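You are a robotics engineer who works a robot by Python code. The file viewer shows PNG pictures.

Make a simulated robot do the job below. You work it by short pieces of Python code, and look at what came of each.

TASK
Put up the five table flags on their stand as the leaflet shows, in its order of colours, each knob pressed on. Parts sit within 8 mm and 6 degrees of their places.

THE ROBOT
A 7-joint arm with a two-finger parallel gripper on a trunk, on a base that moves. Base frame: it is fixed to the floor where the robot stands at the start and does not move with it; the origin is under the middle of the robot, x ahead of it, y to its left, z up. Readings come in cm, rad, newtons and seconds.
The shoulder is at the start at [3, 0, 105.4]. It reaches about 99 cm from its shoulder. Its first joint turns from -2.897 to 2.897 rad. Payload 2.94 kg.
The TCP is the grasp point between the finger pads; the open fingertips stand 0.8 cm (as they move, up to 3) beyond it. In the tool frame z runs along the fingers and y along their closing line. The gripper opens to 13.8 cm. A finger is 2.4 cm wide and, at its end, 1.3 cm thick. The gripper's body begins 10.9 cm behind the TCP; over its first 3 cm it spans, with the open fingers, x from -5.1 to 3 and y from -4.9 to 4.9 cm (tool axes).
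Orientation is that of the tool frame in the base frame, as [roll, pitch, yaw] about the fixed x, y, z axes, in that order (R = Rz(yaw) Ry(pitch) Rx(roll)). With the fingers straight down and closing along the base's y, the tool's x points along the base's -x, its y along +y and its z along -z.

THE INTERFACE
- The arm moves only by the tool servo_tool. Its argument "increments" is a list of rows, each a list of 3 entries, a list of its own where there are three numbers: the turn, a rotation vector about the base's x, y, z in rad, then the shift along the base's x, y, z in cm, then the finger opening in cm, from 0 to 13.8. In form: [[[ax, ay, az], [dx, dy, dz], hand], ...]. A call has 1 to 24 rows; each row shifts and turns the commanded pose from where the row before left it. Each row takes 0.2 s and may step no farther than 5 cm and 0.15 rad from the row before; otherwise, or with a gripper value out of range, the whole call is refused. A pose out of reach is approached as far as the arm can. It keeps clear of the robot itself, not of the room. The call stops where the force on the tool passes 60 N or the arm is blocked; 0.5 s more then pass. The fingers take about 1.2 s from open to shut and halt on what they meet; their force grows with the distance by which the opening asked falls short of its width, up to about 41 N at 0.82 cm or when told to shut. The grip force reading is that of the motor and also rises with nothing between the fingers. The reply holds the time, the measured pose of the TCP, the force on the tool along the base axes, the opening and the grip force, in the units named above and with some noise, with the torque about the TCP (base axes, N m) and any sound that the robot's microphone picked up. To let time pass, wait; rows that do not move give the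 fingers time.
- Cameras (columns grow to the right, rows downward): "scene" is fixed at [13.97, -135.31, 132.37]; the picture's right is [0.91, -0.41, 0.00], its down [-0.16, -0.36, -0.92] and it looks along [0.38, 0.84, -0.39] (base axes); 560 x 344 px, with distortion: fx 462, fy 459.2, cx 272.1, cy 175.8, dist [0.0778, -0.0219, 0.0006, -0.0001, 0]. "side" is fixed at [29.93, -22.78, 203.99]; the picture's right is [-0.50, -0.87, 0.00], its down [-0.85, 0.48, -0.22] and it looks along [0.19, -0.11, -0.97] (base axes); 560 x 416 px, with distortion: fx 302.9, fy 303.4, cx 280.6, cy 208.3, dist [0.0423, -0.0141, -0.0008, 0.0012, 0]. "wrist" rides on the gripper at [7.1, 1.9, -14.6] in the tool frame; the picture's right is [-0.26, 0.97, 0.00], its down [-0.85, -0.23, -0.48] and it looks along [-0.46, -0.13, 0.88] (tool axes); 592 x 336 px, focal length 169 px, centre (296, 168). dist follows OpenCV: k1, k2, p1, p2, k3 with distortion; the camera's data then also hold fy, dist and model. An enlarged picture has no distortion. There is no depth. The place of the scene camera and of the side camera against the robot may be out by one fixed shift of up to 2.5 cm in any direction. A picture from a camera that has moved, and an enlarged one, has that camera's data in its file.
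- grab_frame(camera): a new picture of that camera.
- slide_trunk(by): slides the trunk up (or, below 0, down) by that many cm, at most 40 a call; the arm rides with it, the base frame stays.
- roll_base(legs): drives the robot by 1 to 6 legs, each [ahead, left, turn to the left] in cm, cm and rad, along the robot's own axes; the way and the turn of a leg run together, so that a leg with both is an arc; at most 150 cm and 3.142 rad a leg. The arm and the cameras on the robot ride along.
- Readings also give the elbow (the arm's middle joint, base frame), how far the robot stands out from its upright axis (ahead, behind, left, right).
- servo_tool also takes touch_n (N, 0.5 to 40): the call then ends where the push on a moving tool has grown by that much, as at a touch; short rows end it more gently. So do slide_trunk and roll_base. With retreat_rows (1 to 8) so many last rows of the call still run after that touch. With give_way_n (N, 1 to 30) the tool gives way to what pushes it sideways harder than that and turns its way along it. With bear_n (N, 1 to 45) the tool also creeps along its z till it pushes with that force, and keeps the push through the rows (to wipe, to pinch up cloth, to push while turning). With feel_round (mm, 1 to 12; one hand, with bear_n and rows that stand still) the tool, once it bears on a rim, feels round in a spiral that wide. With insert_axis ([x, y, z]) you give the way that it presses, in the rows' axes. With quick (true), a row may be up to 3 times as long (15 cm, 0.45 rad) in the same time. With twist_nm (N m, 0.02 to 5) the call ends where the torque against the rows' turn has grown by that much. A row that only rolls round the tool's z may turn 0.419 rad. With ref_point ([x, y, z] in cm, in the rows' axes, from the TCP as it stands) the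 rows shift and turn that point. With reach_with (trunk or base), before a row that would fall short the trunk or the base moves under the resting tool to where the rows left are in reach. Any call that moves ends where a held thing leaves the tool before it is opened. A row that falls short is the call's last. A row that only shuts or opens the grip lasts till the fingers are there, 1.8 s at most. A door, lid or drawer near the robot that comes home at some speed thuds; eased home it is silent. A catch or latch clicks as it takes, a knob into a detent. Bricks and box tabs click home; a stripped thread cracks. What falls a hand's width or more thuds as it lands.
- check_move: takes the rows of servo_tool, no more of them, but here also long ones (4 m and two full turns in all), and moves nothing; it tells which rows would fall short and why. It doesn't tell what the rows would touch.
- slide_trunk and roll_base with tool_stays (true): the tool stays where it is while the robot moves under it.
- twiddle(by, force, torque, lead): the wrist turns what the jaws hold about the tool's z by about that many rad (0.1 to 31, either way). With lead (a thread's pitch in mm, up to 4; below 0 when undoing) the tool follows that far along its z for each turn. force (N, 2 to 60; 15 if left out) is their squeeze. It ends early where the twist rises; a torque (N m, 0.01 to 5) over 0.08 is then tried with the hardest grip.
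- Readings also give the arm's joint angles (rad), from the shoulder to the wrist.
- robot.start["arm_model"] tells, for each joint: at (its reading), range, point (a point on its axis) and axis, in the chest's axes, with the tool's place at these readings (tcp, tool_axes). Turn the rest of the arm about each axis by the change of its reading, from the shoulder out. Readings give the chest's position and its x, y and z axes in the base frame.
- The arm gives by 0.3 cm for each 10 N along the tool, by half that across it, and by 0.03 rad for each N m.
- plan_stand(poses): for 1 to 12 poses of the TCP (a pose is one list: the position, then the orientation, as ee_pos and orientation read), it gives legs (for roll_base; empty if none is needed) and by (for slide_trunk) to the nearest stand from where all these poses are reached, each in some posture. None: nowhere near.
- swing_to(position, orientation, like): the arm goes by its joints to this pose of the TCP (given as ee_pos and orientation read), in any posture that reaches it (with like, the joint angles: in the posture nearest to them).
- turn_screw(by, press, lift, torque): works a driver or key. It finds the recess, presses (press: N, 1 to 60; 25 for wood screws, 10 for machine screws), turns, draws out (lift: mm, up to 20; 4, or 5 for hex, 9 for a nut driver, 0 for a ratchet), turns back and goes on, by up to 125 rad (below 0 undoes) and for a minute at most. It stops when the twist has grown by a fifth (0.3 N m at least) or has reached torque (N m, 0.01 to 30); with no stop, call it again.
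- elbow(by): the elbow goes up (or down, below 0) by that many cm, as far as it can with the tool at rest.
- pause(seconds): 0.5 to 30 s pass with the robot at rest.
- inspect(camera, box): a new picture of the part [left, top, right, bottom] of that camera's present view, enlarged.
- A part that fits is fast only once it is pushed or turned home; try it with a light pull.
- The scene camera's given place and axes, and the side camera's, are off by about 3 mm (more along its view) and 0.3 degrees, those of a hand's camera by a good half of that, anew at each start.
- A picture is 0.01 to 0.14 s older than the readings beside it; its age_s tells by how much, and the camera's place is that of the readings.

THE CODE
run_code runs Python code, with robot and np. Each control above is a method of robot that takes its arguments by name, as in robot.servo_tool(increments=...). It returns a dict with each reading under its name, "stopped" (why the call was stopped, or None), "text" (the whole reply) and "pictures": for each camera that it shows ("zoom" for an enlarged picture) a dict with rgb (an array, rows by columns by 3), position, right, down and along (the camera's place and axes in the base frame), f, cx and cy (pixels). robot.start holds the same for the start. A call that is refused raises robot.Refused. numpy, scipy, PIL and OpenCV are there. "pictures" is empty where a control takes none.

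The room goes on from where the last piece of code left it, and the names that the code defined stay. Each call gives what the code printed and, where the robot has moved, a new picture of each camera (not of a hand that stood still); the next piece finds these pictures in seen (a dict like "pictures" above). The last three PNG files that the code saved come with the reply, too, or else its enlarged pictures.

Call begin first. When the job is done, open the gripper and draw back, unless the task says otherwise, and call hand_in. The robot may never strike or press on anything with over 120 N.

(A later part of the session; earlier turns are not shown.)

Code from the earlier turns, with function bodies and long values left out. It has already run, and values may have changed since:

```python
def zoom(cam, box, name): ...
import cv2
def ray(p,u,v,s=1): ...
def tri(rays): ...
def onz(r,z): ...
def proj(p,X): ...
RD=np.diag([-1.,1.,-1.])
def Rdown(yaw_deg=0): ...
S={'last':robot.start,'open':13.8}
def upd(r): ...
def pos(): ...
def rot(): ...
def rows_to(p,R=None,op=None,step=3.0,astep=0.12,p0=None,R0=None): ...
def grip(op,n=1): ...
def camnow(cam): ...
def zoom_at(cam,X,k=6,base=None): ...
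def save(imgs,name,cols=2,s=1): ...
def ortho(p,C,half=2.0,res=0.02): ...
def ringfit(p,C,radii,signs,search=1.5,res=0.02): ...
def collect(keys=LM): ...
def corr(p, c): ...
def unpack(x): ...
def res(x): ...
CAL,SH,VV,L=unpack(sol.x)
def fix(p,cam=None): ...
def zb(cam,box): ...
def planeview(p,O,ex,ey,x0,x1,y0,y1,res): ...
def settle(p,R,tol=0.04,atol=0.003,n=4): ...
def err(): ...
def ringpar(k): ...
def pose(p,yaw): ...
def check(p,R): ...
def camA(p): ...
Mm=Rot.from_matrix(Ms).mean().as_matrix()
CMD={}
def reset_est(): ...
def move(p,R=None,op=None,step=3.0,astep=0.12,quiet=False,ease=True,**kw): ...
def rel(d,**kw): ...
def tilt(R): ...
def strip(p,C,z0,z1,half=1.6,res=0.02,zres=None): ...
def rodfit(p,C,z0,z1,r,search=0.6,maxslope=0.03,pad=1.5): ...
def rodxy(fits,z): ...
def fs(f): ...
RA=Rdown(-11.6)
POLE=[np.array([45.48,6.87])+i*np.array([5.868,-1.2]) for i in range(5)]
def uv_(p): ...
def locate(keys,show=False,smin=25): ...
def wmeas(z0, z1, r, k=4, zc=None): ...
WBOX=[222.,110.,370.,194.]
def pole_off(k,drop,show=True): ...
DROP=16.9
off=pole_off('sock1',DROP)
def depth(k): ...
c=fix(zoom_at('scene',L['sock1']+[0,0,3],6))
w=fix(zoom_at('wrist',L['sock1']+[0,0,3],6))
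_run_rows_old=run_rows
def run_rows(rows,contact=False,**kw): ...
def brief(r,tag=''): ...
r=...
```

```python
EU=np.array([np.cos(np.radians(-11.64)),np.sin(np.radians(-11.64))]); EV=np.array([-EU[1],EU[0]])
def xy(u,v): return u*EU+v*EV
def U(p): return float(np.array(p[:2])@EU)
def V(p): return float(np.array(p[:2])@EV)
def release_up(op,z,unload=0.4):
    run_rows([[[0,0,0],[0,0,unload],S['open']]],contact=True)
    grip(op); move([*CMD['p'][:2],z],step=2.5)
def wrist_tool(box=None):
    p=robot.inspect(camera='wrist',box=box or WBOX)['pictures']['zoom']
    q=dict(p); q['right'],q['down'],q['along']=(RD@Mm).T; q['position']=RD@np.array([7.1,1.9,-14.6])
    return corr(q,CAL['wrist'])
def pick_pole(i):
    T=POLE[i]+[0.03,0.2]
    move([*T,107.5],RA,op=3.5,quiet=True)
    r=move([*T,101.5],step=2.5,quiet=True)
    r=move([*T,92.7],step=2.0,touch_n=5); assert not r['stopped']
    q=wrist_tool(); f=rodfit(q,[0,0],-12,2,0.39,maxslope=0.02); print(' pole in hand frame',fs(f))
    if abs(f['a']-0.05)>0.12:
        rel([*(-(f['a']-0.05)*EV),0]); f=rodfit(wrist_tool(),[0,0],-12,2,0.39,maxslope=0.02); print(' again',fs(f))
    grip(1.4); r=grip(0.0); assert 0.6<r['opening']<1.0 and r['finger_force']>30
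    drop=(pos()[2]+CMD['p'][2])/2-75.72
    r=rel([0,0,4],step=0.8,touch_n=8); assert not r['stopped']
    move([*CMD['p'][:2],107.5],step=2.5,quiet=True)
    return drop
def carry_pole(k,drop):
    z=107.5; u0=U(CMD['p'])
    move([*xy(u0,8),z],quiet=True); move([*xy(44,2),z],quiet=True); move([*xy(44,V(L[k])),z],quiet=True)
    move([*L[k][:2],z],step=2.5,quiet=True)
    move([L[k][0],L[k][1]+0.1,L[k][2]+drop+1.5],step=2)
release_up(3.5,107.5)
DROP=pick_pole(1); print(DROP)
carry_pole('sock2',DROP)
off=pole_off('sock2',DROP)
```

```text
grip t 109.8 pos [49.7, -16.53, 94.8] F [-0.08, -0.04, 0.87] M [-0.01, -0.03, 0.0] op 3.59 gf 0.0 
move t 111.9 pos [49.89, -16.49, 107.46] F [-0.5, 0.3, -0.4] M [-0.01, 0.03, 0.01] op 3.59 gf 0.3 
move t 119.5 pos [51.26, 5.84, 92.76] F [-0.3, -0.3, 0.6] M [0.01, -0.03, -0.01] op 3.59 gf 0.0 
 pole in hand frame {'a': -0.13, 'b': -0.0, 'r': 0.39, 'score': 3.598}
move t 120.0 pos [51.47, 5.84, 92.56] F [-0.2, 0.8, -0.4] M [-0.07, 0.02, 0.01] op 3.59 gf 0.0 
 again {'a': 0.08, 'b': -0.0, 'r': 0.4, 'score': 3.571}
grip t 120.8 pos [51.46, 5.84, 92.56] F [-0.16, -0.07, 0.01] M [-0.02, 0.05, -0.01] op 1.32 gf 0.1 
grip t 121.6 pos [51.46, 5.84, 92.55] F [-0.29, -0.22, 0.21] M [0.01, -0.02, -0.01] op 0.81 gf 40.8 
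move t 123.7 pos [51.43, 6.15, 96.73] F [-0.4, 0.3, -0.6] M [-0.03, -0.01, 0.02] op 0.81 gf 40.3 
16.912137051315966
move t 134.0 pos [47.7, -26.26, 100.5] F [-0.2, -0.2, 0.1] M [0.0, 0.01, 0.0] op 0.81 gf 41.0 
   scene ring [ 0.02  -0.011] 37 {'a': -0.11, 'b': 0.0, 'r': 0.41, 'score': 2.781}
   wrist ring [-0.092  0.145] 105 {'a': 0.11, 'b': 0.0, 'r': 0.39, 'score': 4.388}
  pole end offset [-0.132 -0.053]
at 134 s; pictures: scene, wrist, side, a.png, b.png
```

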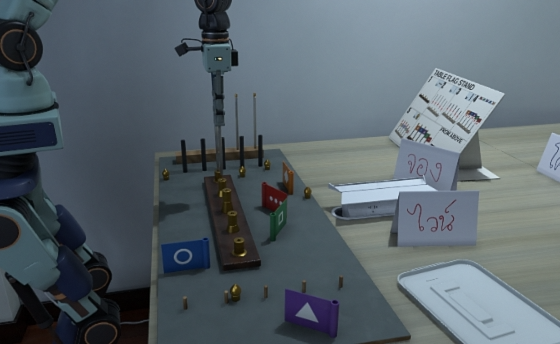

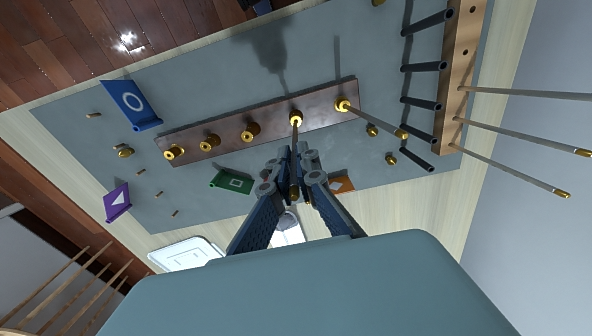

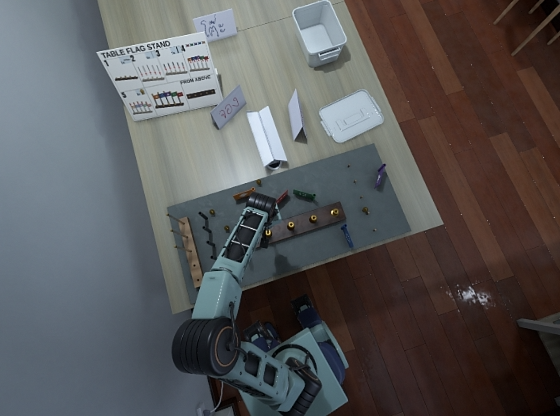

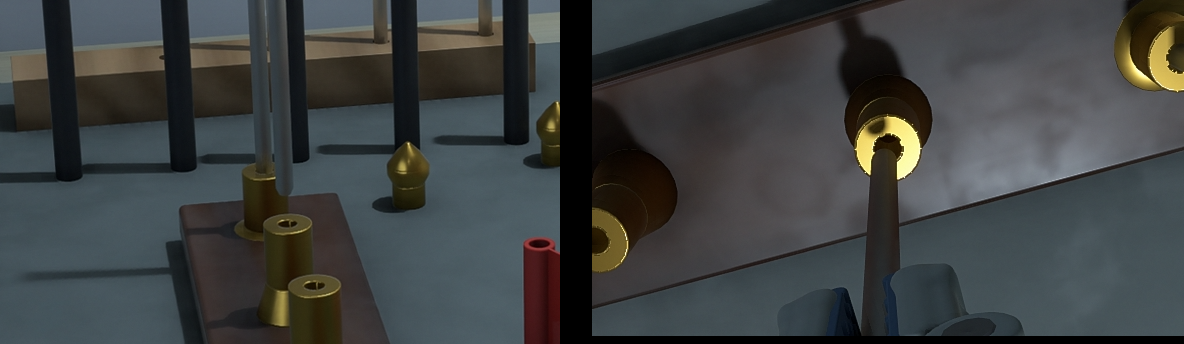

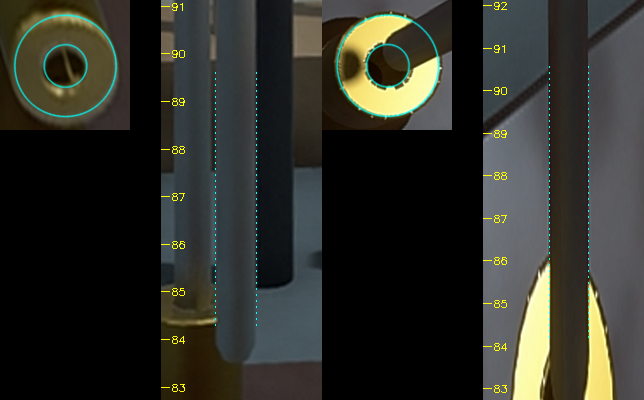

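```python
def insert_pole(k,off):
    assert np.linalg.norm(off)<0.45
    rel([-0.75*off[0],-0.75*off[1],-0.9],step=0.5,quiet=True)
    r=rel([0,0,-4.2],step=0.22,touch_n=4,ease=False); print(' depth',depth(k))
    if depth(k)<2.4: return False
    for i in range(4):
        r=run_rows([[[0,0,0],[0,0,-0.15],0.0]]+[[[0,0,0],[0,0,0],0.0]]*3,contact=True)
        if r['force'][2]>9: break
    brief(r,' press'); print(' depth',depth(k))
    return True
ok=insert_pole('sock2',off)
if ok:
    release_up(3.5,107.5,0.3)
    DROP=pick_pole(2); print(DROP)
    carry_pole('sock3',DROP)
    off=pole_off('sock3',DROP)
```

```text
move t 139.1 pos [47.97, -26.24, 96.23] F [-0.2, -0.5, -0.3] M [-0.02, -0.01, 0.0] op 0.81 gf 40.9 STOP stopped in row 19: the force on the tool changed by as much 
 depth 2.80807192355428
 press t 141.8 pos [48.0, -26.24, 96.22] F [-0.72, 0.36, 9.79] M [0.04, 0.05, 0.01] op 0.81 gf 40.7 
 depth 2.8180719235542853
grip t 143.0 pos [48.04, -26.21, 96.04] F [0.14, -0.02, 1.09] M [-0.01, -0.02, 0.02] op 3.53 gf 0.1 
move t 144.9 pos [47.96, -26.32, 107.44] F [0.4, -0.9, 0.4] M [0.0, -0.03, 0.02] op 3.53 gf 0.1 
move t 153.1 pos [57.26, 4.88, 92.77] F [-0.9, 0.3, 0.4] M [0.02, -0.03, 0.01] op 3.57 gf 0.1 
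 pole in hand frame {'a': 0.13, 'b': -0.0, 'r': 0.39, 'score': 3.505}
grip t 153.7 pos [57.24, 4.88, 92.78] F [-0.29, 0.0, -0.02] M [0.01, -0.04, -0.01] op 1.31 gf 0.1 
grip t 154.5 pos [57.24, 4.88, 92.76] F [0.21, -0.14, 0.13] M [0.01, -0.05, 0.06] op 0.81 gf 40.7 
move t 156.6 pos [57.19, 4.85, 96.71] F [0.4, -0.7, 1.7] M [0.03, 0.01, -0.01] op 0.81 gf 40.8 
17.017260788057484
move t 167.5 pos [45.78, -35.75, 102.06] F [0.4, -0.1, -0.7] M [0.01, 0.01, 0.01] op 0.81 gf 40.9 
   scene ring [0.037 0.027] 40 {'a': -0.18, 'b': 0.0, 'r': 0.4, 'score': 2.312}
   wrist ring [0.059 0.086] 99 {'a': 0.05, 'b': 0.0, 'r': 0.39, 'score': 4.188}
  pole end offset [-0.177  0.037]
at 167 s; pictures: scene, wrist, side, a.png, b.png
```

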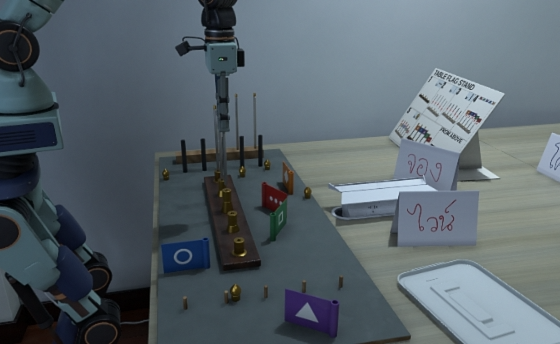

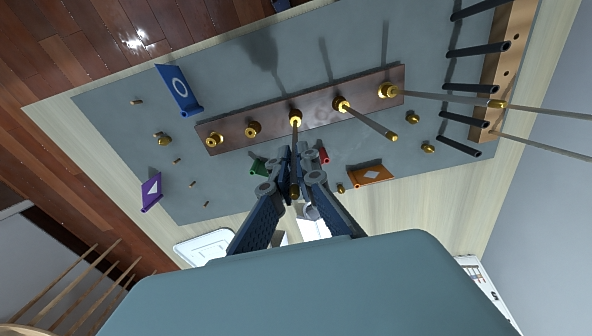

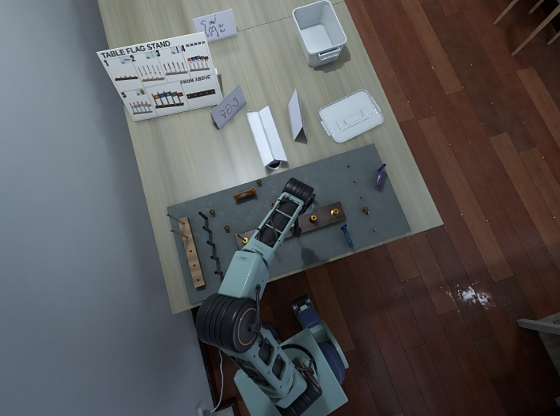

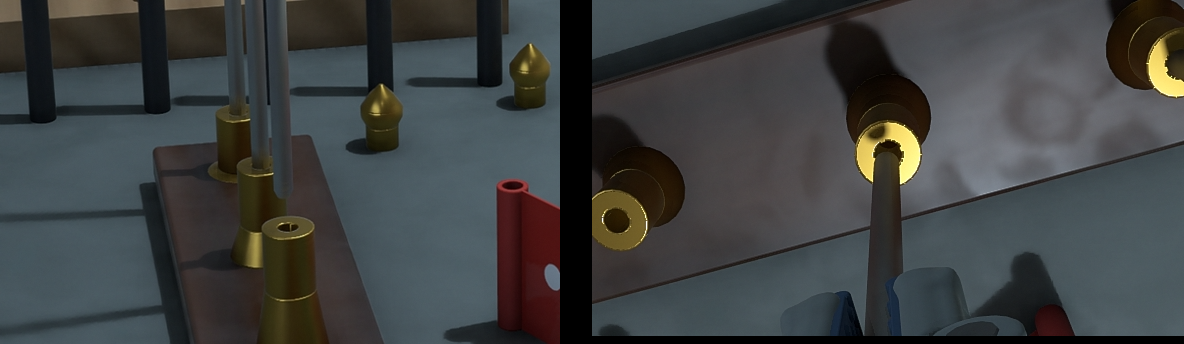

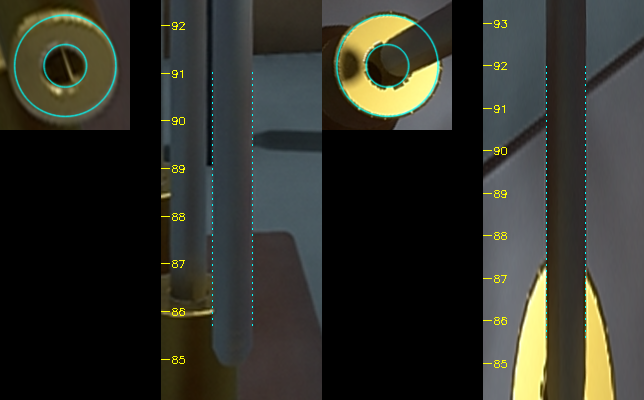

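```python
ok=insert_pole('sock3',off)
if ok:
    release_up(3.5,109,0.3)
    DROP=pick_pole(3); print(DROP)
    carry_pole('sock4',DROP)
    off=pole_off('sock4',DROP)
```

```text
move t 172.3 pos [46.15, -35.98, 97.76] F [-0.1, 0.5, 0.3] M [0.02, -0.01, 0.01] op 0.81 gf 41.1 STOP stopped in row 18: the force on the tool changed by as much 
 depth 2.783344116591735
 press t 175.9 pos [46.15, -35.95, 97.78] F [-0.2, 0.85, 13.39] M [0.07, 0.04, -0.02] op 0.81 gf 41.0 
 depth 2.763344116591739
grip t 177.6 pos [46.18, -35.98, 97.81] F [0.41, 0.15, -0.12] M [-0.02, 0.01, -0.04] op 3.55 gf 0.1 
move t 179.5 pos [46.07, -35.65, 109.27] F [0.0, -0.7, -0.2] M [-0.02, 0.03, 0.05] op 3.55 gf 0.2 
move t 188.6 pos [63.21, 3.37, 92.57] F [-1.0, 0.0, 0.0] M [-0.02, 0.0, 0.01] op 3.55 gf 0.1 
 pole in hand frame {'a': -0.13, 'b': -0.0, 'r': 0.39, 'score': 3.508}
move t 189.0 pos [63.16, 3.48, 92.7] F [0.4, 0.4, 0.8] M [0.03, 0.0, 0.0] op 3.55 gf 0.1 
 again {'a': 0.07, 'b': -0.002, 'r': 0.39, 'score': 3.467}
grip t 189.8 pos [63.16, 3.48, 92.69] F [-0.26, -0.05, -0.04] M [-0.01, 0.02, 0.03] op 1.36 gf 0.2 
grip t 190.6 pos [63.16, 3.48, 92.68] F [0.0, 0.15, -0.08] M [0.02, -0.02, 0.0] op 0.81 gf 41.1 
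move t 192.8 pos [63.16, 3.66, 96.57] F [-0.3, 0.5, -0.5] M [-0.02, 0.0, 0.0] op 0.81 gf 40.7 
16.955449189813635
move t 204.8 pos [43.8, -45.48, 100.71] F [0.2, -0.4, 0.1] M [0.0, -0.01, 0.03] op 0.81 gf 41.0 
   scene ring [-0.004 -0.038] 43 {'a': -0.02, 'b': 0.0, 'r': 0.4, 'score': 1.899}
   wrist ring [-0.037 -0.015] 104 {'a': 0.09, 'b': 0.0, 'r': 0.39, 'score': 4.185}
  pole end offset [-0.047 -0.077]
at 205 s; pictures: scene, wrist, side, a.png, b.png
```

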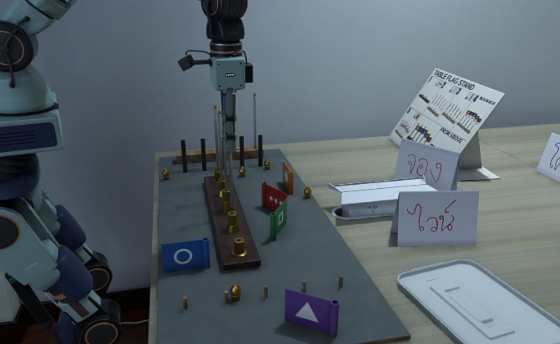

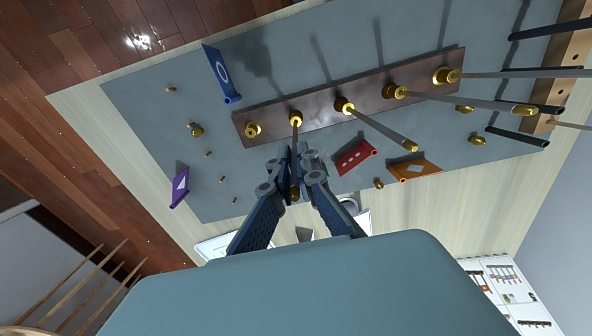

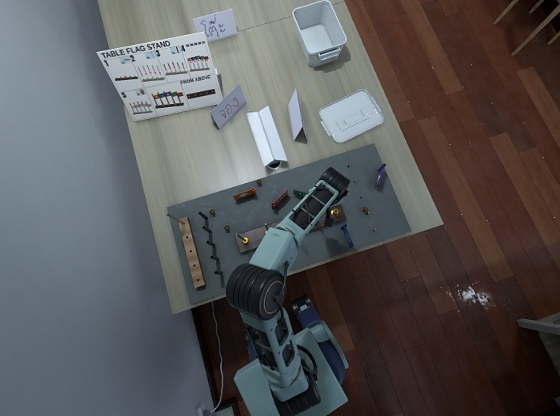

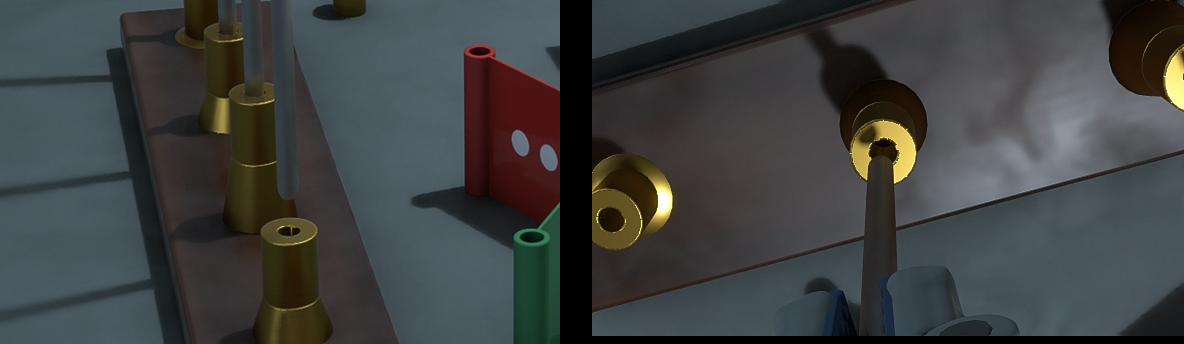

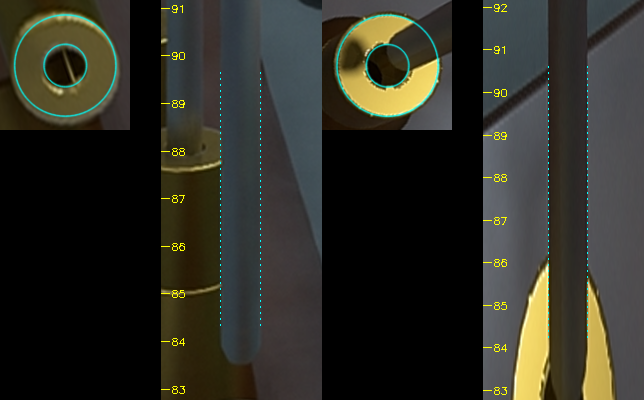

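```python
ok=insert_pole('sock4',off)
if ok:
    release_up(3.5,109,0.3)
    DROP=pick_pole(4); print(DROP)
    carry_pole('sock5',DROP)
    off=pole_off('sock5',DROP)
```

```text
move t 207.2 pos [43.91, -45.36, 98.94] F [-0.3, 0.3, -0.3] M [0.01, -0.01, 0.03] op 0.81 gf 40.7 STOP stopped in row 6: the force on the tool changed by as much a
 depth 0.15324154409147184
at 207 s; pictures: scene, wrist, side
```

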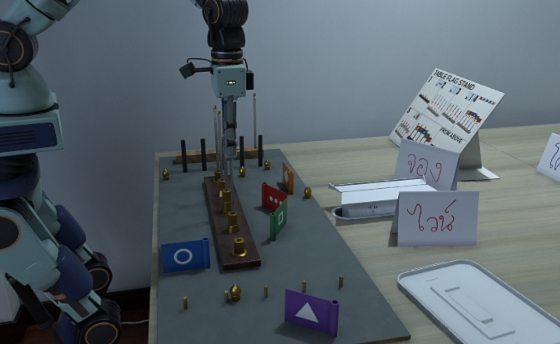

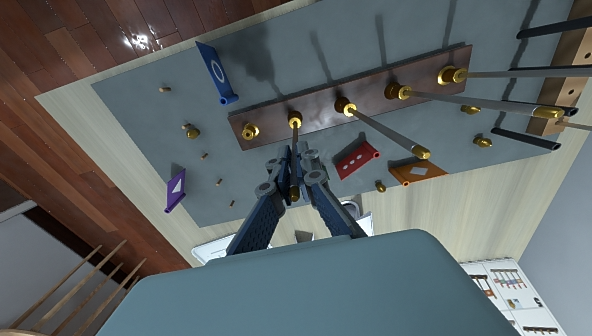

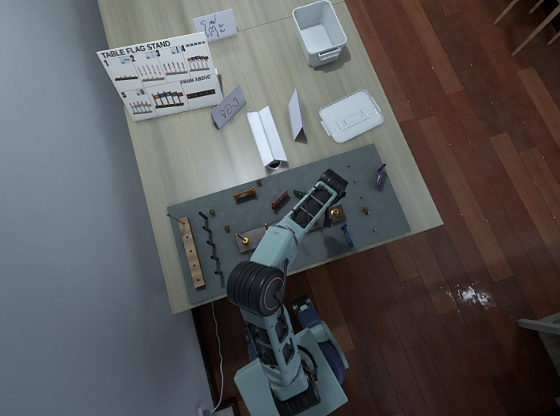

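```python
off=pole_off('sock4',DROP); print(CMD['p'])
```

```text
scene ring [-0.084 -0.112] 31 {'a': 0.16, 'b': 0.0, 'r': 0.4, 'score': 2.02}
   wrist ring [-0.106  0.1  ] 88 {'a': -0.09, 'b': 0.0, 'r': 0.39, 'score': 4.415}
  pole end offset [0.173 0.012]
[ 43.91  -45.352  98.94 ]
at 207 s; pictures: a.png, b.png
```

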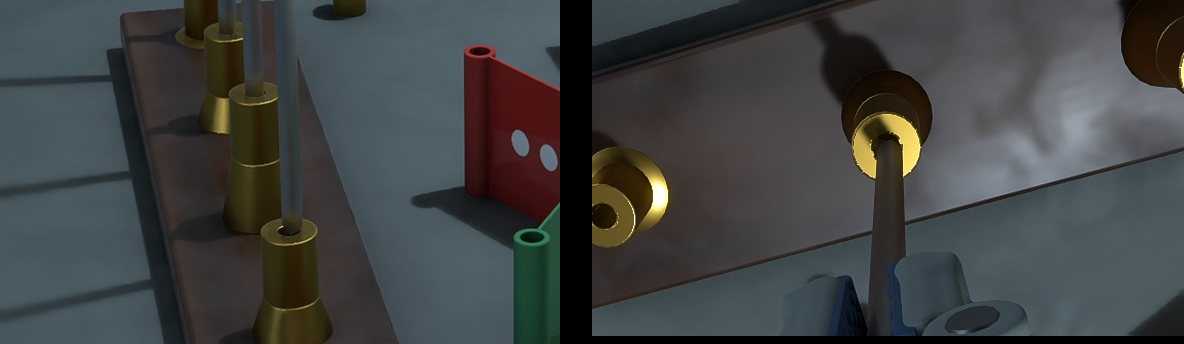

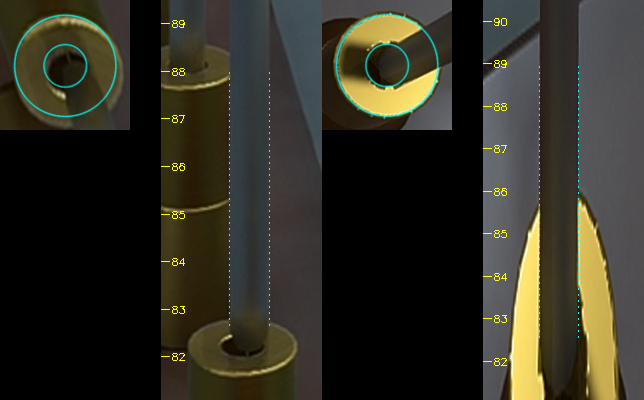

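```python
rel([-0.1,-0.02,0.1])
r=rel([0,0,-3.3],step=0.15,touch_n=5,ease=False); print(' depth',depth('sock4'))
def press_home(k):
    for i in range(4):
        r=run_rows([[[0,0,0],[0,0,-0.15],0.0]]+[[[0,0,0],[0,0,0],0.0]]*3,contact=True)
        if r['force'][2]>9: break
    brief(r,' press'); print(' depth',depth(k))
if depth('sock4')>2.4:
    press_home('sock4')
    release_up(3.5,109,0.3)
    DROP=pick_pole(4); print(DROP)
    carry_pole('sock5',DROP)
    off=pole_off('sock5',DROP)
```

```text
move t 207.7 pos [43.82, -45.36, 99.07] F [0.2, -0.1, -0.2] M [0.04, -0.03, 0.03] op 0.81 gf 40.6 
move t 212.6 pos [43.95, -45.3, 96.32] F [0.8, 0.4, -0.5] M [-0.09, -0.07, -0.01] op 0.81 gf 40.8 STOP stopped in row 22: the force on the tool changed by as much 
 depth 2.7732415440914764
 press t 215.3 pos [43.95, -45.33, 96.31] F [0.07, 0.25, 8.71] M [0.02, 0.04, -0.01] op 0.81 gf 41.4 
 depth 2.7832415440914673
grip t 216.9 pos [43.96, -45.31, 96.32] F [-0.02, -0.4, 0.14] M [0.0, 0.01, 0.0] op 3.53 gf 0.0 
move t 218.9 pos [43.7, -45.38, 109.0] F [-0.1, 0.1, 0.9] M [0.0, -0.01, 0.0] op 3.55 gf 0.0 
move t 228.8 pos [69.08, 2.38, 92.68] F [0.4, 0.2, -0.4] M [0.0, -0.01, 0.0] op 3.55 gf 0.1 
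 pole in hand frame {'a': 0.16, 'b': -0.0, 'r': 0.4, 'score': 2.994}
grip t 229.4 pos [69.08, 2.38, 92.68] F [-0.22, 0.01, -0.04] M [0.0, -0.01, 0.02] op 1.37 gf 0.0 
grip t 230.2 pos [69.08, 2.38, 92.67] F [0.39, -0.15, 0.03] M [-0.03, 0.01, -0.01] op 0.81 gf 40.7 
move t 232.4 pos [69.0, 2.21, 96.7] F [0.1, -0.7, 0.1] M [0.0, 0.0, 0.01] op 0.81 gf 41.3 
16.962600828331915
move t 245.4 pos [41.94, -55.19, 99.11] F [0.3, -0.9, -1.1] M [0.02, 0.04, 0.0] op 0.81 gf 40.6 
   scene ring [-0.038 -0.062] 51 {'a': 0.13, 'b': -0.008, 'r': 0.41, 'score': 2.169}
   wrist ring [-0.089 -0.052] 91 {'a': 0.07, 'b': 0.0, 'r': 0.39, 'score': 3.723}
  pole end offset [ 0.116 -0.141]
at 245 s; pictures: scene, wrist, side, a.png, b.png
```

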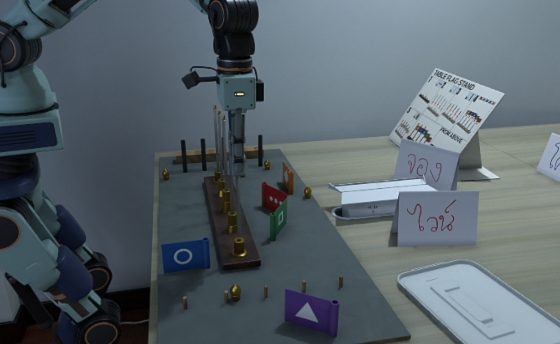

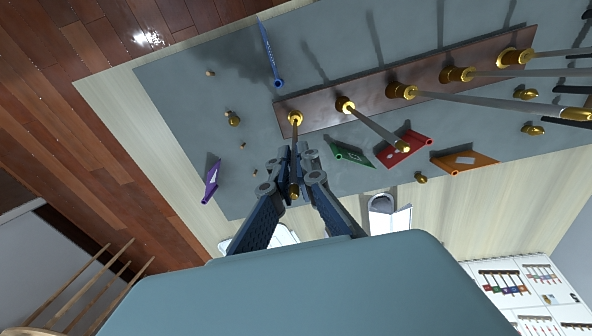

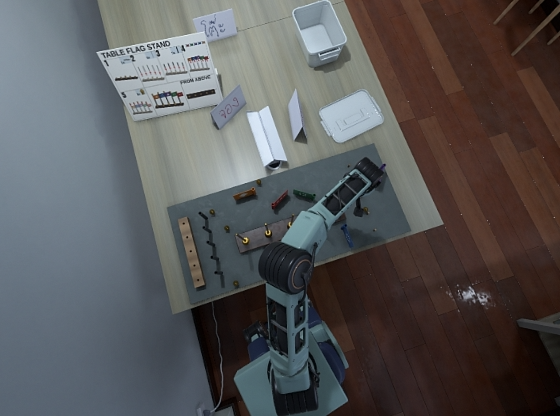

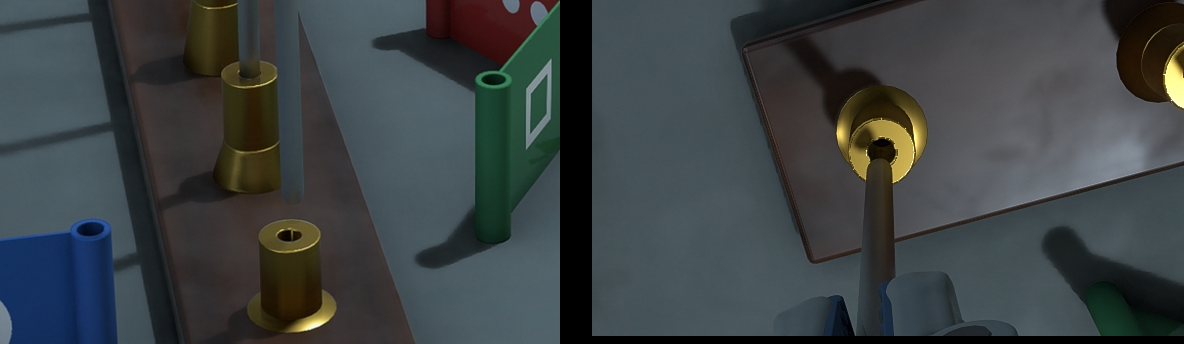

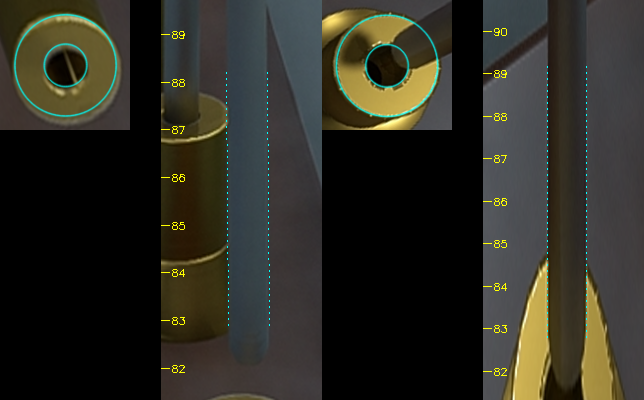

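```python
ok=insert_pole('sock5',off*0.85)
if ok:
    release_up(3.5,109,0.3)
    move([*xy(36,-30),112]); move([*xy(42,7),112])
    c=fix(zoom_at('scene',[46,-36,96],4)); s_=fix(zoom_at('side',[46,-36,100],3.5))
    save([c,s_],'a.png',s=1.3)
```

```text
move t 250.4 pos [41.74, -54.94, 94.89] F [0.0, -0.4, 1.3] M [-0.05, 0.03, -0.01] op 0.81 gf 40.5 STOP stopped in row 19: the force on the tool changed by as much 
 depth 2.8106774517440414
 press t 254.0 pos [41.76, -55.13, 94.81] F [-0.07, 0.45, 12.16] M [0.06, 0.0, -0.02] op 0.81 gf 41.1 
 depth 2.8906774517440397
grip t 255.8 pos [41.76, -55.0, 94.71] F [0.51, -0.14, 0.05] M [0.01, -0.01, -0.01] op 3.53 gf 0.1 
move t 257.8 pos [41.8, -54.87, 108.87] F [-0.3, -0.2, -0.8] M [-0.01, -0.01, 0.04] op 3.53 gf 0.6 
move t 260.2 pos [29.25, -36.6, 111.99] F [0.1, -0.2, 0.4] M [-0.01, 0.01, 0.05] op 3.53 gf 0.2 
move t 263.7 pos [42.42, -1.59, 111.97] F [0.4, 0.6, 0.4] M [0.0, 0.03, 0.0] op 3.53 gf 0.1
at 264 s; pictures: scene, wrist, side, a.png
```

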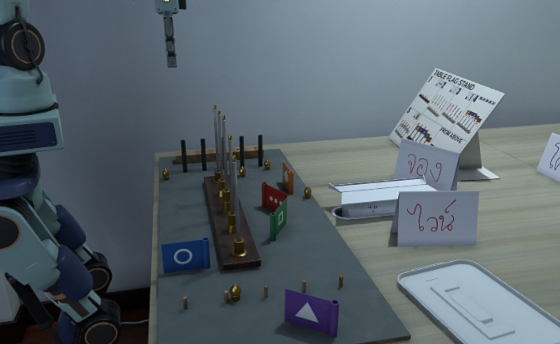

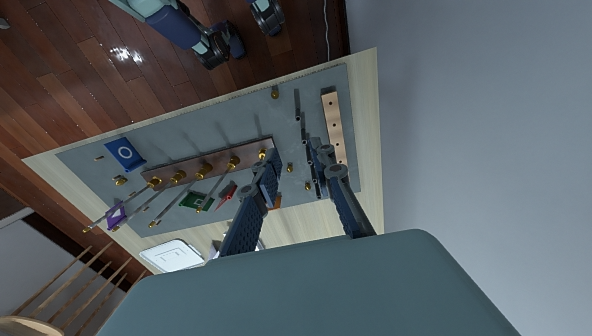

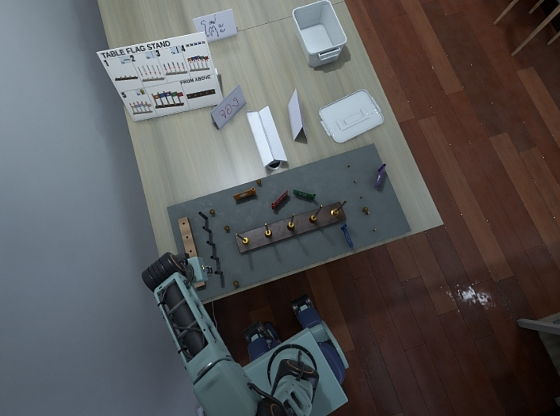

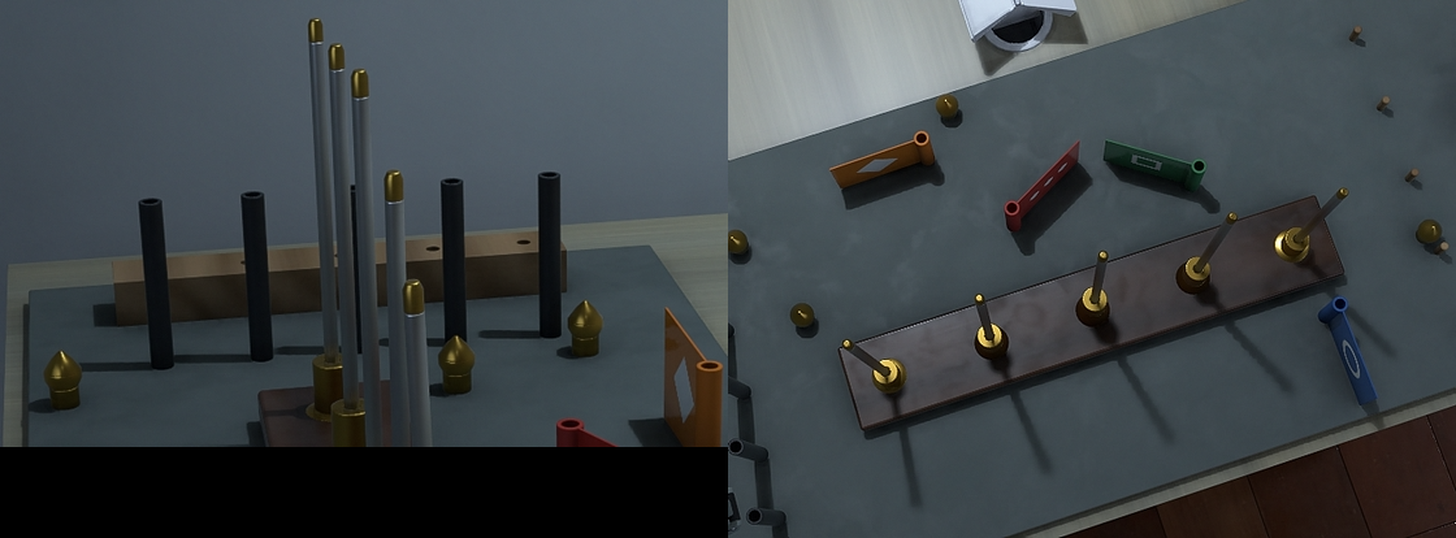

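```python
TIP={}
def meas_tips(lo=7,ks=range(1,6)):
    bs=camnow('side'); bc=camnow('scene'); vis=[]
    for i in ks:
        C=L[f'sock{i}']; zt=C[2]+19.25; fits=[]
        for cam,b in (('scene',bc),('side',bs)):
            p=fix(zoom_at(cam,[C[0],C[1],zt-3],6,b))
            f=rodfit(p,C,zt-lo,zt-0.5,0.39,search=0.5,maxslope=0.03); fits.append(f); vis.append(f['vis'])
        TIP[i]=np.array([*rodxy(fits,zt),zt]); print(i,TIP[i],TIP[i][:2]-C[:2],fs(fits[0]),fs(fits[1]))
    save(vis,'a.png',cols=10)
meas_tips()
```

```text
1 [ 50.174 -16.035  99.984] [0.351 0.734] {'a': 0.12, 'b': 0.0, 'r': 0.4, 'score': 2.12} {'a': -0.5, 'b': -0.028, 'r': 0.38, 'score': 3.268}
2 [ 48.07  -26.422 101.376] [ 0.215 -0.082] {'a': 0.23, 'b': 0.0, 'r': 0.37, 'score': 2.04} {'a': 0.03, 'b': 0.0, 'r': 0.39, 'score': 3.092}
3 [ 45.823 -35.907 102.776] [-0.059  0.011] {'a': -0.06, 'b': 0.0, 'r': 0.4, 'score': 2.246} {'a': 0.03, 'b': 0.0, 'r': 0.39, 'score': 2.687}
4 [ 43.781 -46.102 101.388] [-0.125 -0.616] {'a': 0.08, 'b': 0.0, 'r': 0.4, 'score': 2.546} {'a': 0.36, 'b': 0.016, 'r': 0.38, 'score': 1.895}
5 [ 41.373 -55.016  99.988] [-0.562  0.058] {'a': -0.46, 'b': -0.024, 'r': 0.4, 'score': 2.61} {'a': 0.42, 'b': 0.024, 'r': 0.38, 'score': 2.693}
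at 264 s; pictures: a.png
```

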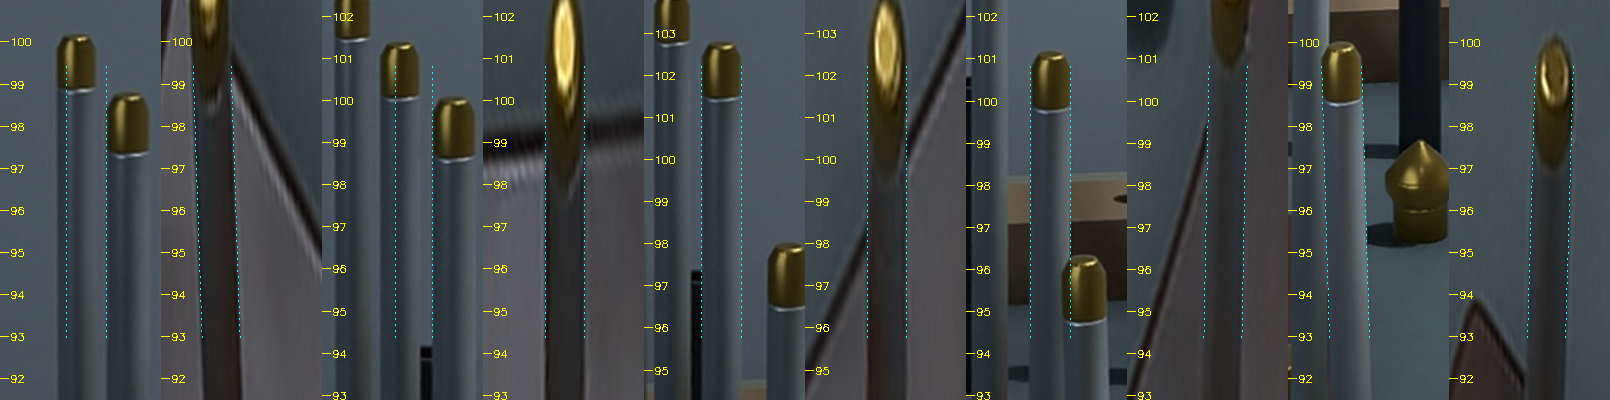

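```python
def capfit(p,C,zt,zlo=1.3,zhi=0.1,search=0.9,r=0.39):
    pad=1.5
    im,s,zz,n=strip(p,C,zt-zlo-pad,zt+zhi+pad,1.6,0.02,0.02)
    f=cv2.GaussianBlur(im.astype(np.float32),(0,0),1.0)
    gold=np.clip(((f[...,0]+f[...,1])/2-f[...,2])/((f[...,0]+f[...,1])/2+8),0,1); gold=np.clip((gold-0.12)/0.2,0,1)
    sel=(zz>zt-zlo)&(zz<zt+zhi); prof=gold[sel].mean(0)
    a=np.arange(-search,search,0.005); cs=np.concatenate([[0],np.cumsum(prof)]); se=np.concatenate([s-0.01,[s[-1]+0.01]])
    I=lambda x:np.interp(x,se,cs)
    best=(-1e9,)
    for rr in (r-0.02,r,r+0.02):
        sc=(I(a+rr)-I(a+rr-0.12))+(I(a-rr+0.12)-I(a-rr))-(I(a+rr+0.12)-I(a+rr))-(I(a-rr)-I(a-rr-0.12))+0.15*(I(a+rr)-I(a-rr))
        k=sc.argmax()
        if sc[k]>best[0]: best=(sc[k],a[k],rr)
    sc,a0,rr=best
    vis=im.copy()
    for i in np.where(sel)[0][::5]:
        for sg in(-1,1): vis[i:i+2,int(round((a0+sg*rr-s[0])/0.02))]=(0,255,255)
    for z_ in range(int(np.ceil(zz[-1])),int(zz[0])+1):
        i=int(round((zz[0]-z_)/0.02)); cv2.line(vis,(0,i),(8,i),(255,255,0)); cv2.putText(vis,str(z_),(10,i+4),0,0.35,(255,255,0))
    return dict(a=a0,b=0.0,r=rr,zm=zt,n=n,C=np.array(C[:2]),score=sc,vis=vis,cam=p['position'])
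def meas_tips(ks=range(1,6)):
    bs=camnow('side'); bc=camnow('scene'); vis=[]
    for i in ks:
        C=TIP[i].copy(); zt=C[2]
        for it in range(2):
            fits=[]
            for cam,b in (('scene',bc),('side',bs)):
                p=fix(zoom_at(cam,C,6,b))
                f=capfit(p,C,zt,*((1.2,-0.4) if cam=='scene' else (1.4,0.0)),search=0.6); fits.append(f)
            C=np.array([*rodxy(fits,zt),zt])
        vis+=[f['vis'] for f in fits]
        TIP[i]=C; print(i,TIP[i],TIP[i][:2]-L[f'sock{i}'][:2],fs(fits[0]),fs(fits[1]))
    save(vis,'a.png',cols=10)
TIP[1][:2]+=[-0.2,0.05]; TIP[2][:2]+=[-0.25,0]
meas_tips()
```

```text
1 [ 49.953 -16.054  99.984] [0.13  0.715] {'a': 0.0, 'b': 0.0, 'r': 0.37, 'score': 16.177} {'a': 0.0, 'b': 0.0, 'r': 0.37, 'score': 15.836}
2 [ 47.799 -26.355 101.376] [-0.056 -0.015] {'a': 0.0, 'b': 0.0, 'r': 0.37, 'score': 16.37} {'a': 0.0, 'b': 0.0, 'r': 0.37, 'score': 15.83}
3 [ 45.823 -35.907 102.776] [-0.059  0.011] {'a': 0.0, 'b': 0.0, 'r': 0.37, 'score': 16.37} {'a': 0.0, 'b': 0.0, 'r': 0.37, 'score': 15.721}
4 [ 43.777 -46.175 101.388] [-0.129 -0.689] {'a': 0.0, 'b': 0.0, 'r': 0.37, 'score': 16.822} {'a': 0.0, 'b': 0.0, 'r': 0.37, 'score': 15.343}
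5 [ 41.404 -54.985  99.988] [-0.53   0.089] {'a': 0.0, 'b': 0.0, 'r': 0.39, 'score': 14.207} {'a': 0.0, 'b': 0.0, 'r': 0.37, 'score': 15.289}
at 264 s; pictures: a.png
```

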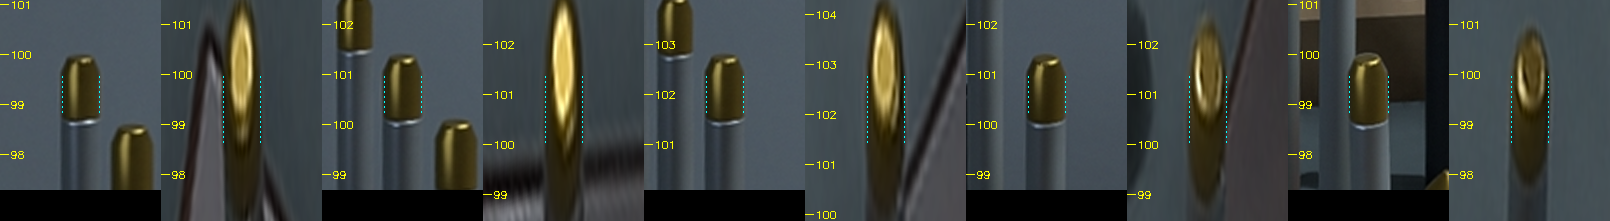

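```python
BIAS=np.array([0.02,0.13])
def approach_sleeve(j):
    C=L[f'sl{j}']; T=C[:2]+BIAS
    move([*T,104],RA,op=4.0,quiet=True)
    move([*T,92],step=2.5,quiet=True)
    r=move([*T,C[2]-0.5],step=1.5,touch_n=4); assert not r['stopped']
    q=wrist_tool(); f=rodfit(q,[0,0],-8,-1,0.68,maxslope=0.012); print(' sleeve in hand frame',fs(f))
    if abs(f['a']-0.05)>0.1:
        rel([*(-(f['a']-0.05)*EV),0],quiet=True); q=wrist_tool(); f=rodfit(q,[0,0],-8,-1,0.68,maxslope=0.012); print(' again',fs(f))
    return q,f
q,f=approach_sleeve(1)
c=fix(zoom_at('scene',L['sl1'],6)); save([q,c,f['vis']],'a.png',cols=3)
```

```text
move t 269.8 pos [43.9, -1.75, 85.83] F [-0.1, 0.8, -0.1] M [0.0, -0.01, 0.02] op 4.05 gf 0.0 
 sleeve in hand frame {'a': 0.04, 'b': 0.0, 'r': 0.7, 'score': 2.606}
at 270 s; pictures: scene, wrist, side, a.png
```

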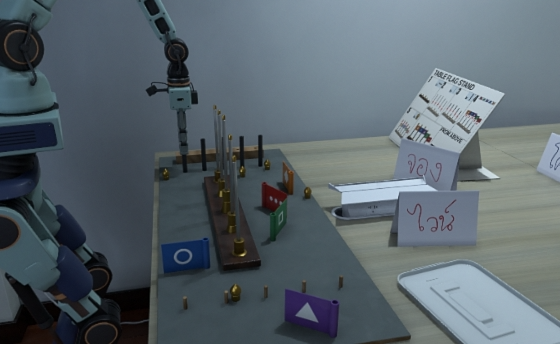

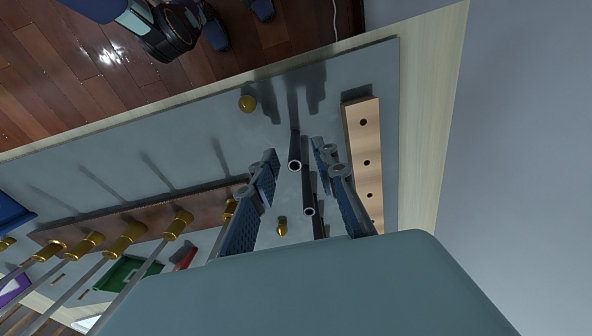

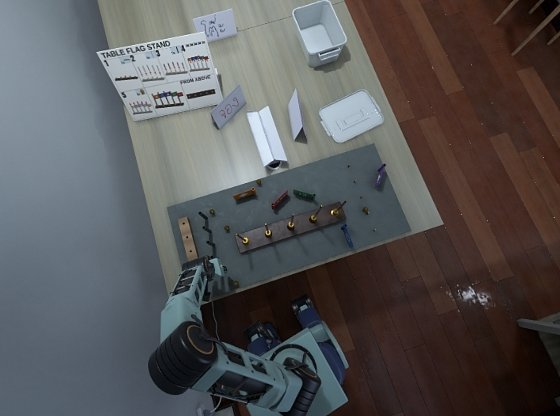

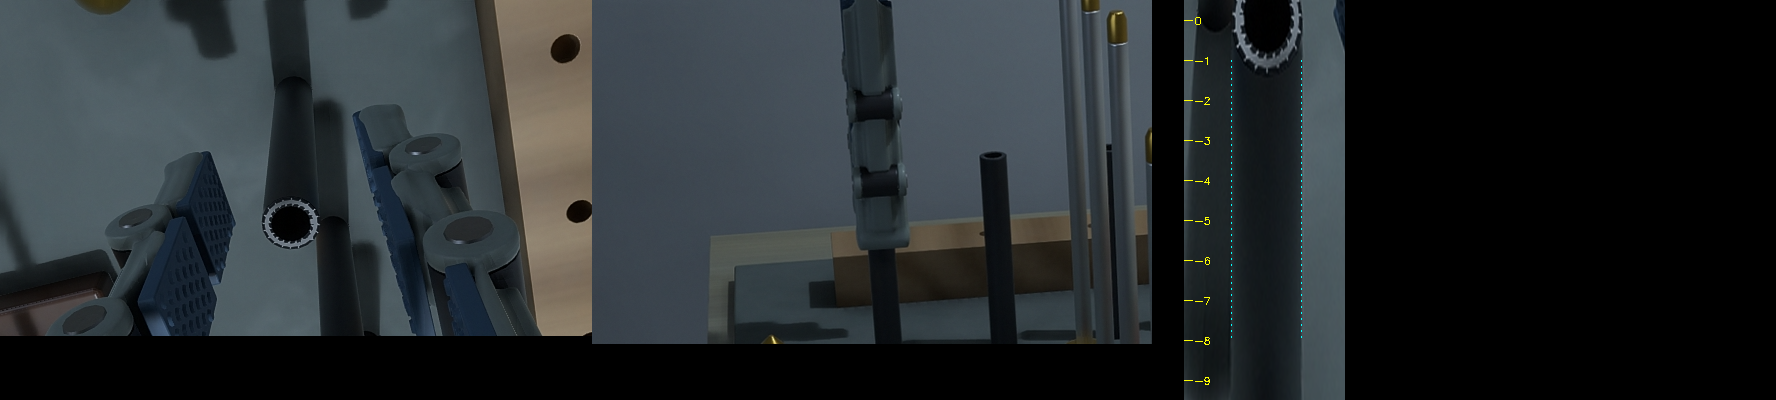

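```python
def lift_sleeve():
    grip(2.0); r=grip(0.85); assert 1.1<r['opening']<1.6 and r['finger_force']>12
    drop=(pos()[2]+CMD['p'][2])/2-75.72
    r=rel([0,0,3.5],step=0.8,touch_n=6); assert not r['stopped']
    move([*CMD['p'][:2],100],step=2.5,quiet=True)
    return drop
def carry_sleeve(i,drop):
    move([*xy(min(U(CMD['p']),52),7),116],quiet=True)
    move([*(TIP[i][:2]+BIAS*0.6),116],quiet=True)
    move([*(TIP[i][:2]+BIAS*0.6),TIP[i][2]+drop+3.0],step=2)
def tube_off(i,drop,r,zr=((0.3,5),(0.5,4)),C=None):
    C=TIP[i]; zt=C[2]; zb_=CMD['p'][2]-drop
    c=fix(zoom_at('scene',C+[0,0,3],6)); w=fix(zoom_at('wrist',C+[0,0,3],5)); fits=[];caps=[];vis=[]
    for p,(a,b) in zip((c,w),zr):
        g=capfit(p,C,zt,*((1.2,-0.4) if p['cam']=='scene' else (1.4,0.0)),search=0.5); caps.append(g)
        f=rodfit(p,C,zb_+a,zb_+b,r,search=0.5,maxslope=0.012); fits.append(f); vis+=[g['vis'],f['vis']]
        print('  ',p['cam'],'cap',fs(g),'tube',fs(f))
    off=rodxy(fits,zb_)-rodxy(caps,zt)
    print('  tube end offset',off,'cap vs TIP',rodxy(caps,zt)-C[:2])
    save([c,w],'a.png'); save(vis,'b.png',cols=4)
    return off
DROP=lift_sleeve(); print(DROP)
carry_sleeve(1,DROP)
off=tube_off(1,DROP,0.69)
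```

```text
grip t 270.3 pos [43.9, -1.75, 85.83] F [-0.09, -0.22, -0.18] M [0.0, -0.02, 0.04] op 1.97 gf 0.1 
grip t 271.2 pos [43.9, -1.76, 85.82] F [0.28, -0.32, -0.24] M [-0.02, 0.0, 0.02] op 1.38 gf 23.9 
move t 273.2 pos [43.76, -1.74, 89.3] F [0.1, 0.0, -0.7] M [-0.01, 0.0, -0.02] op 1.38 gf 23.5 
10.087968985036596
move t 279.7 pos [49.8, -16.15, 113.08] F [0.6, 0.8, -0.9] M [-0.03, 0.01, -0.04] op 1.38 gf 23.7 
   scene cap {'a': 0.0, 'b': 0.0, 'r': 0.37, 'score': 16.053} tube {'a': -0.11, 'b': -0.008, 'r': 0.67, 'score': 3.826}
   wrist cap {'a': -0.04, 'b': 0.0, 'r': 0.37, 'score': 15.272} tube {'a': 0.12, 'b': 0.012, 'r': 0.7, 'score': 3.534}
  tube end offset [-0.12  -0.087] cap vs TIP [0.012 0.039]
at 280 s; pictures: scene, wrist, side, a.png, b.png
```

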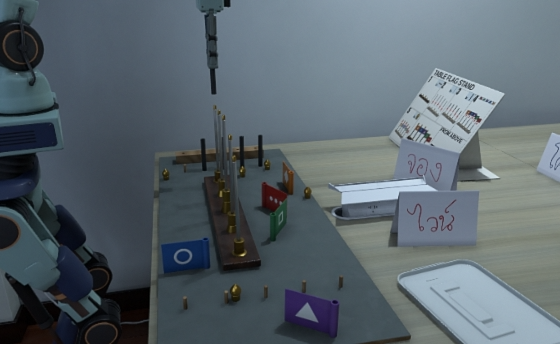

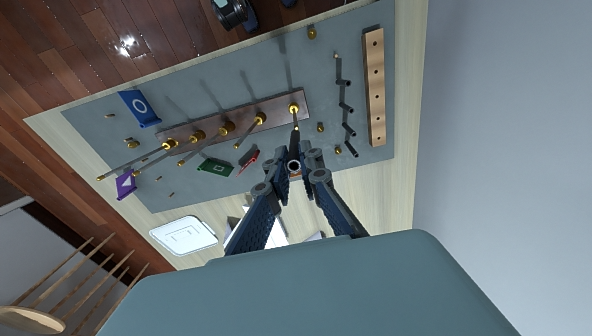

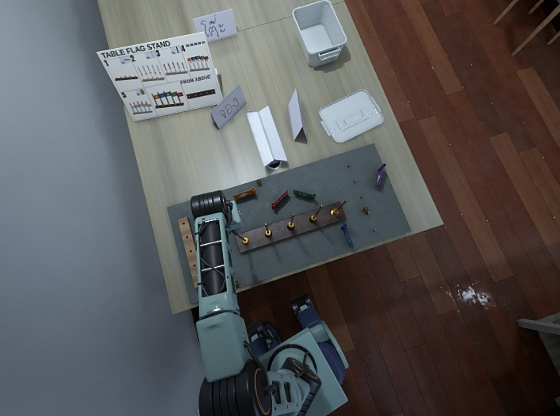

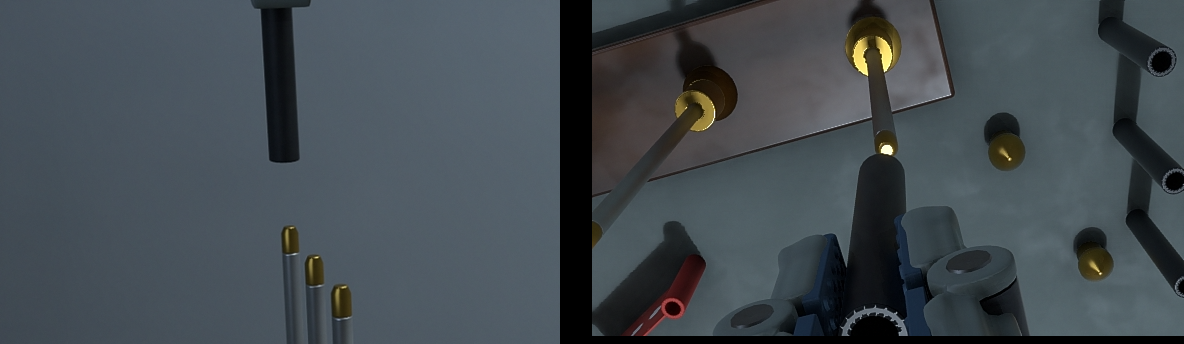

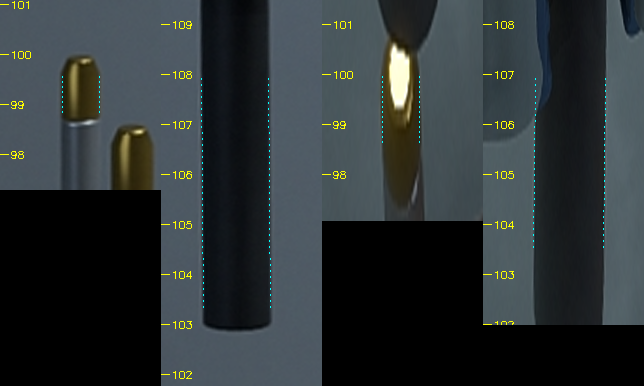

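```python
def thread(i,off,drop,zseat,engage=1.8):
    assert np.linalg.norm(off)<0.5
    zt=TIP[i][2]-0.05
    move([CMD['p'][0]-0.8*off[0],CMD['p'][1]-0.8*off[1],zt+drop+0.6],step=1.0,quiet=True)
    r=move([*CMD['p'][:2],zt+drop-engage],step=0.22,touch_n=3,ease=False); print(' engaged',zt-(pos()[2]-drop))
    if r['stopped']: return False
    lean=TIP[i][:2]-L[f'sock{i}'][:2]
    r=rel([-lean[0],-lean[1],-1.5],step=0.3,touch_n=4,ease=False)
    if r['stopped']: return False
    r=move([*CMD['p'][:2],zseat+drop+0.8],step=0.7,touch_n=4,ease=False)
    if r['stopped']: return False
    r=rel([0,0,-1.6],step=0.15,touch_n=3,ease=False); print(' above seat',pos()[2]-drop-zseat)
    return bool(r['stopped']) and abs(pos()[2]-drop-zseat)<0.4
ok=thread(1,off,DROP,L['sock1'][2]); print(ok)
c=fix(zoom_at('scene',L['sock1']+[0,0,4],5)); w=fix(zoom_at('wrist',L['sock1']+[0,0,10],3)); save([c,w],'a.png')
```

```text
move t 283.6 pos [50.11, -15.85, 108.09] F [-0.8, -0.7, 0.1] M [-0.02, -0.01, 0.04] op 1.38 gf 23.9 
 engaged 1.931517120527019
move t 285.1 pos [49.82, -16.56, 106.77] F [0.9, 0.5, -0.3] M [0.04, -0.03, -0.04] op 1.38 gf 23.7 
move t 291.8 pos [49.95, -16.59, 91.53] F [0.3, -1.1, -0.1] M [-0.02, -0.05, 0.0] op 1.38 gf 24.1 
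move t 293.6 pos [49.97, -16.72, 90.73] F [-0.4, -0.4, -0.5] M [0.03, 0.03, -0.03] op 1.38 gf 24.2 STOP stopped in row 7: the force on the tool changed by as much a
 above seat -0.09151712052701555
True
at 294 s; pictures: scene, wrist, side, a.png
```

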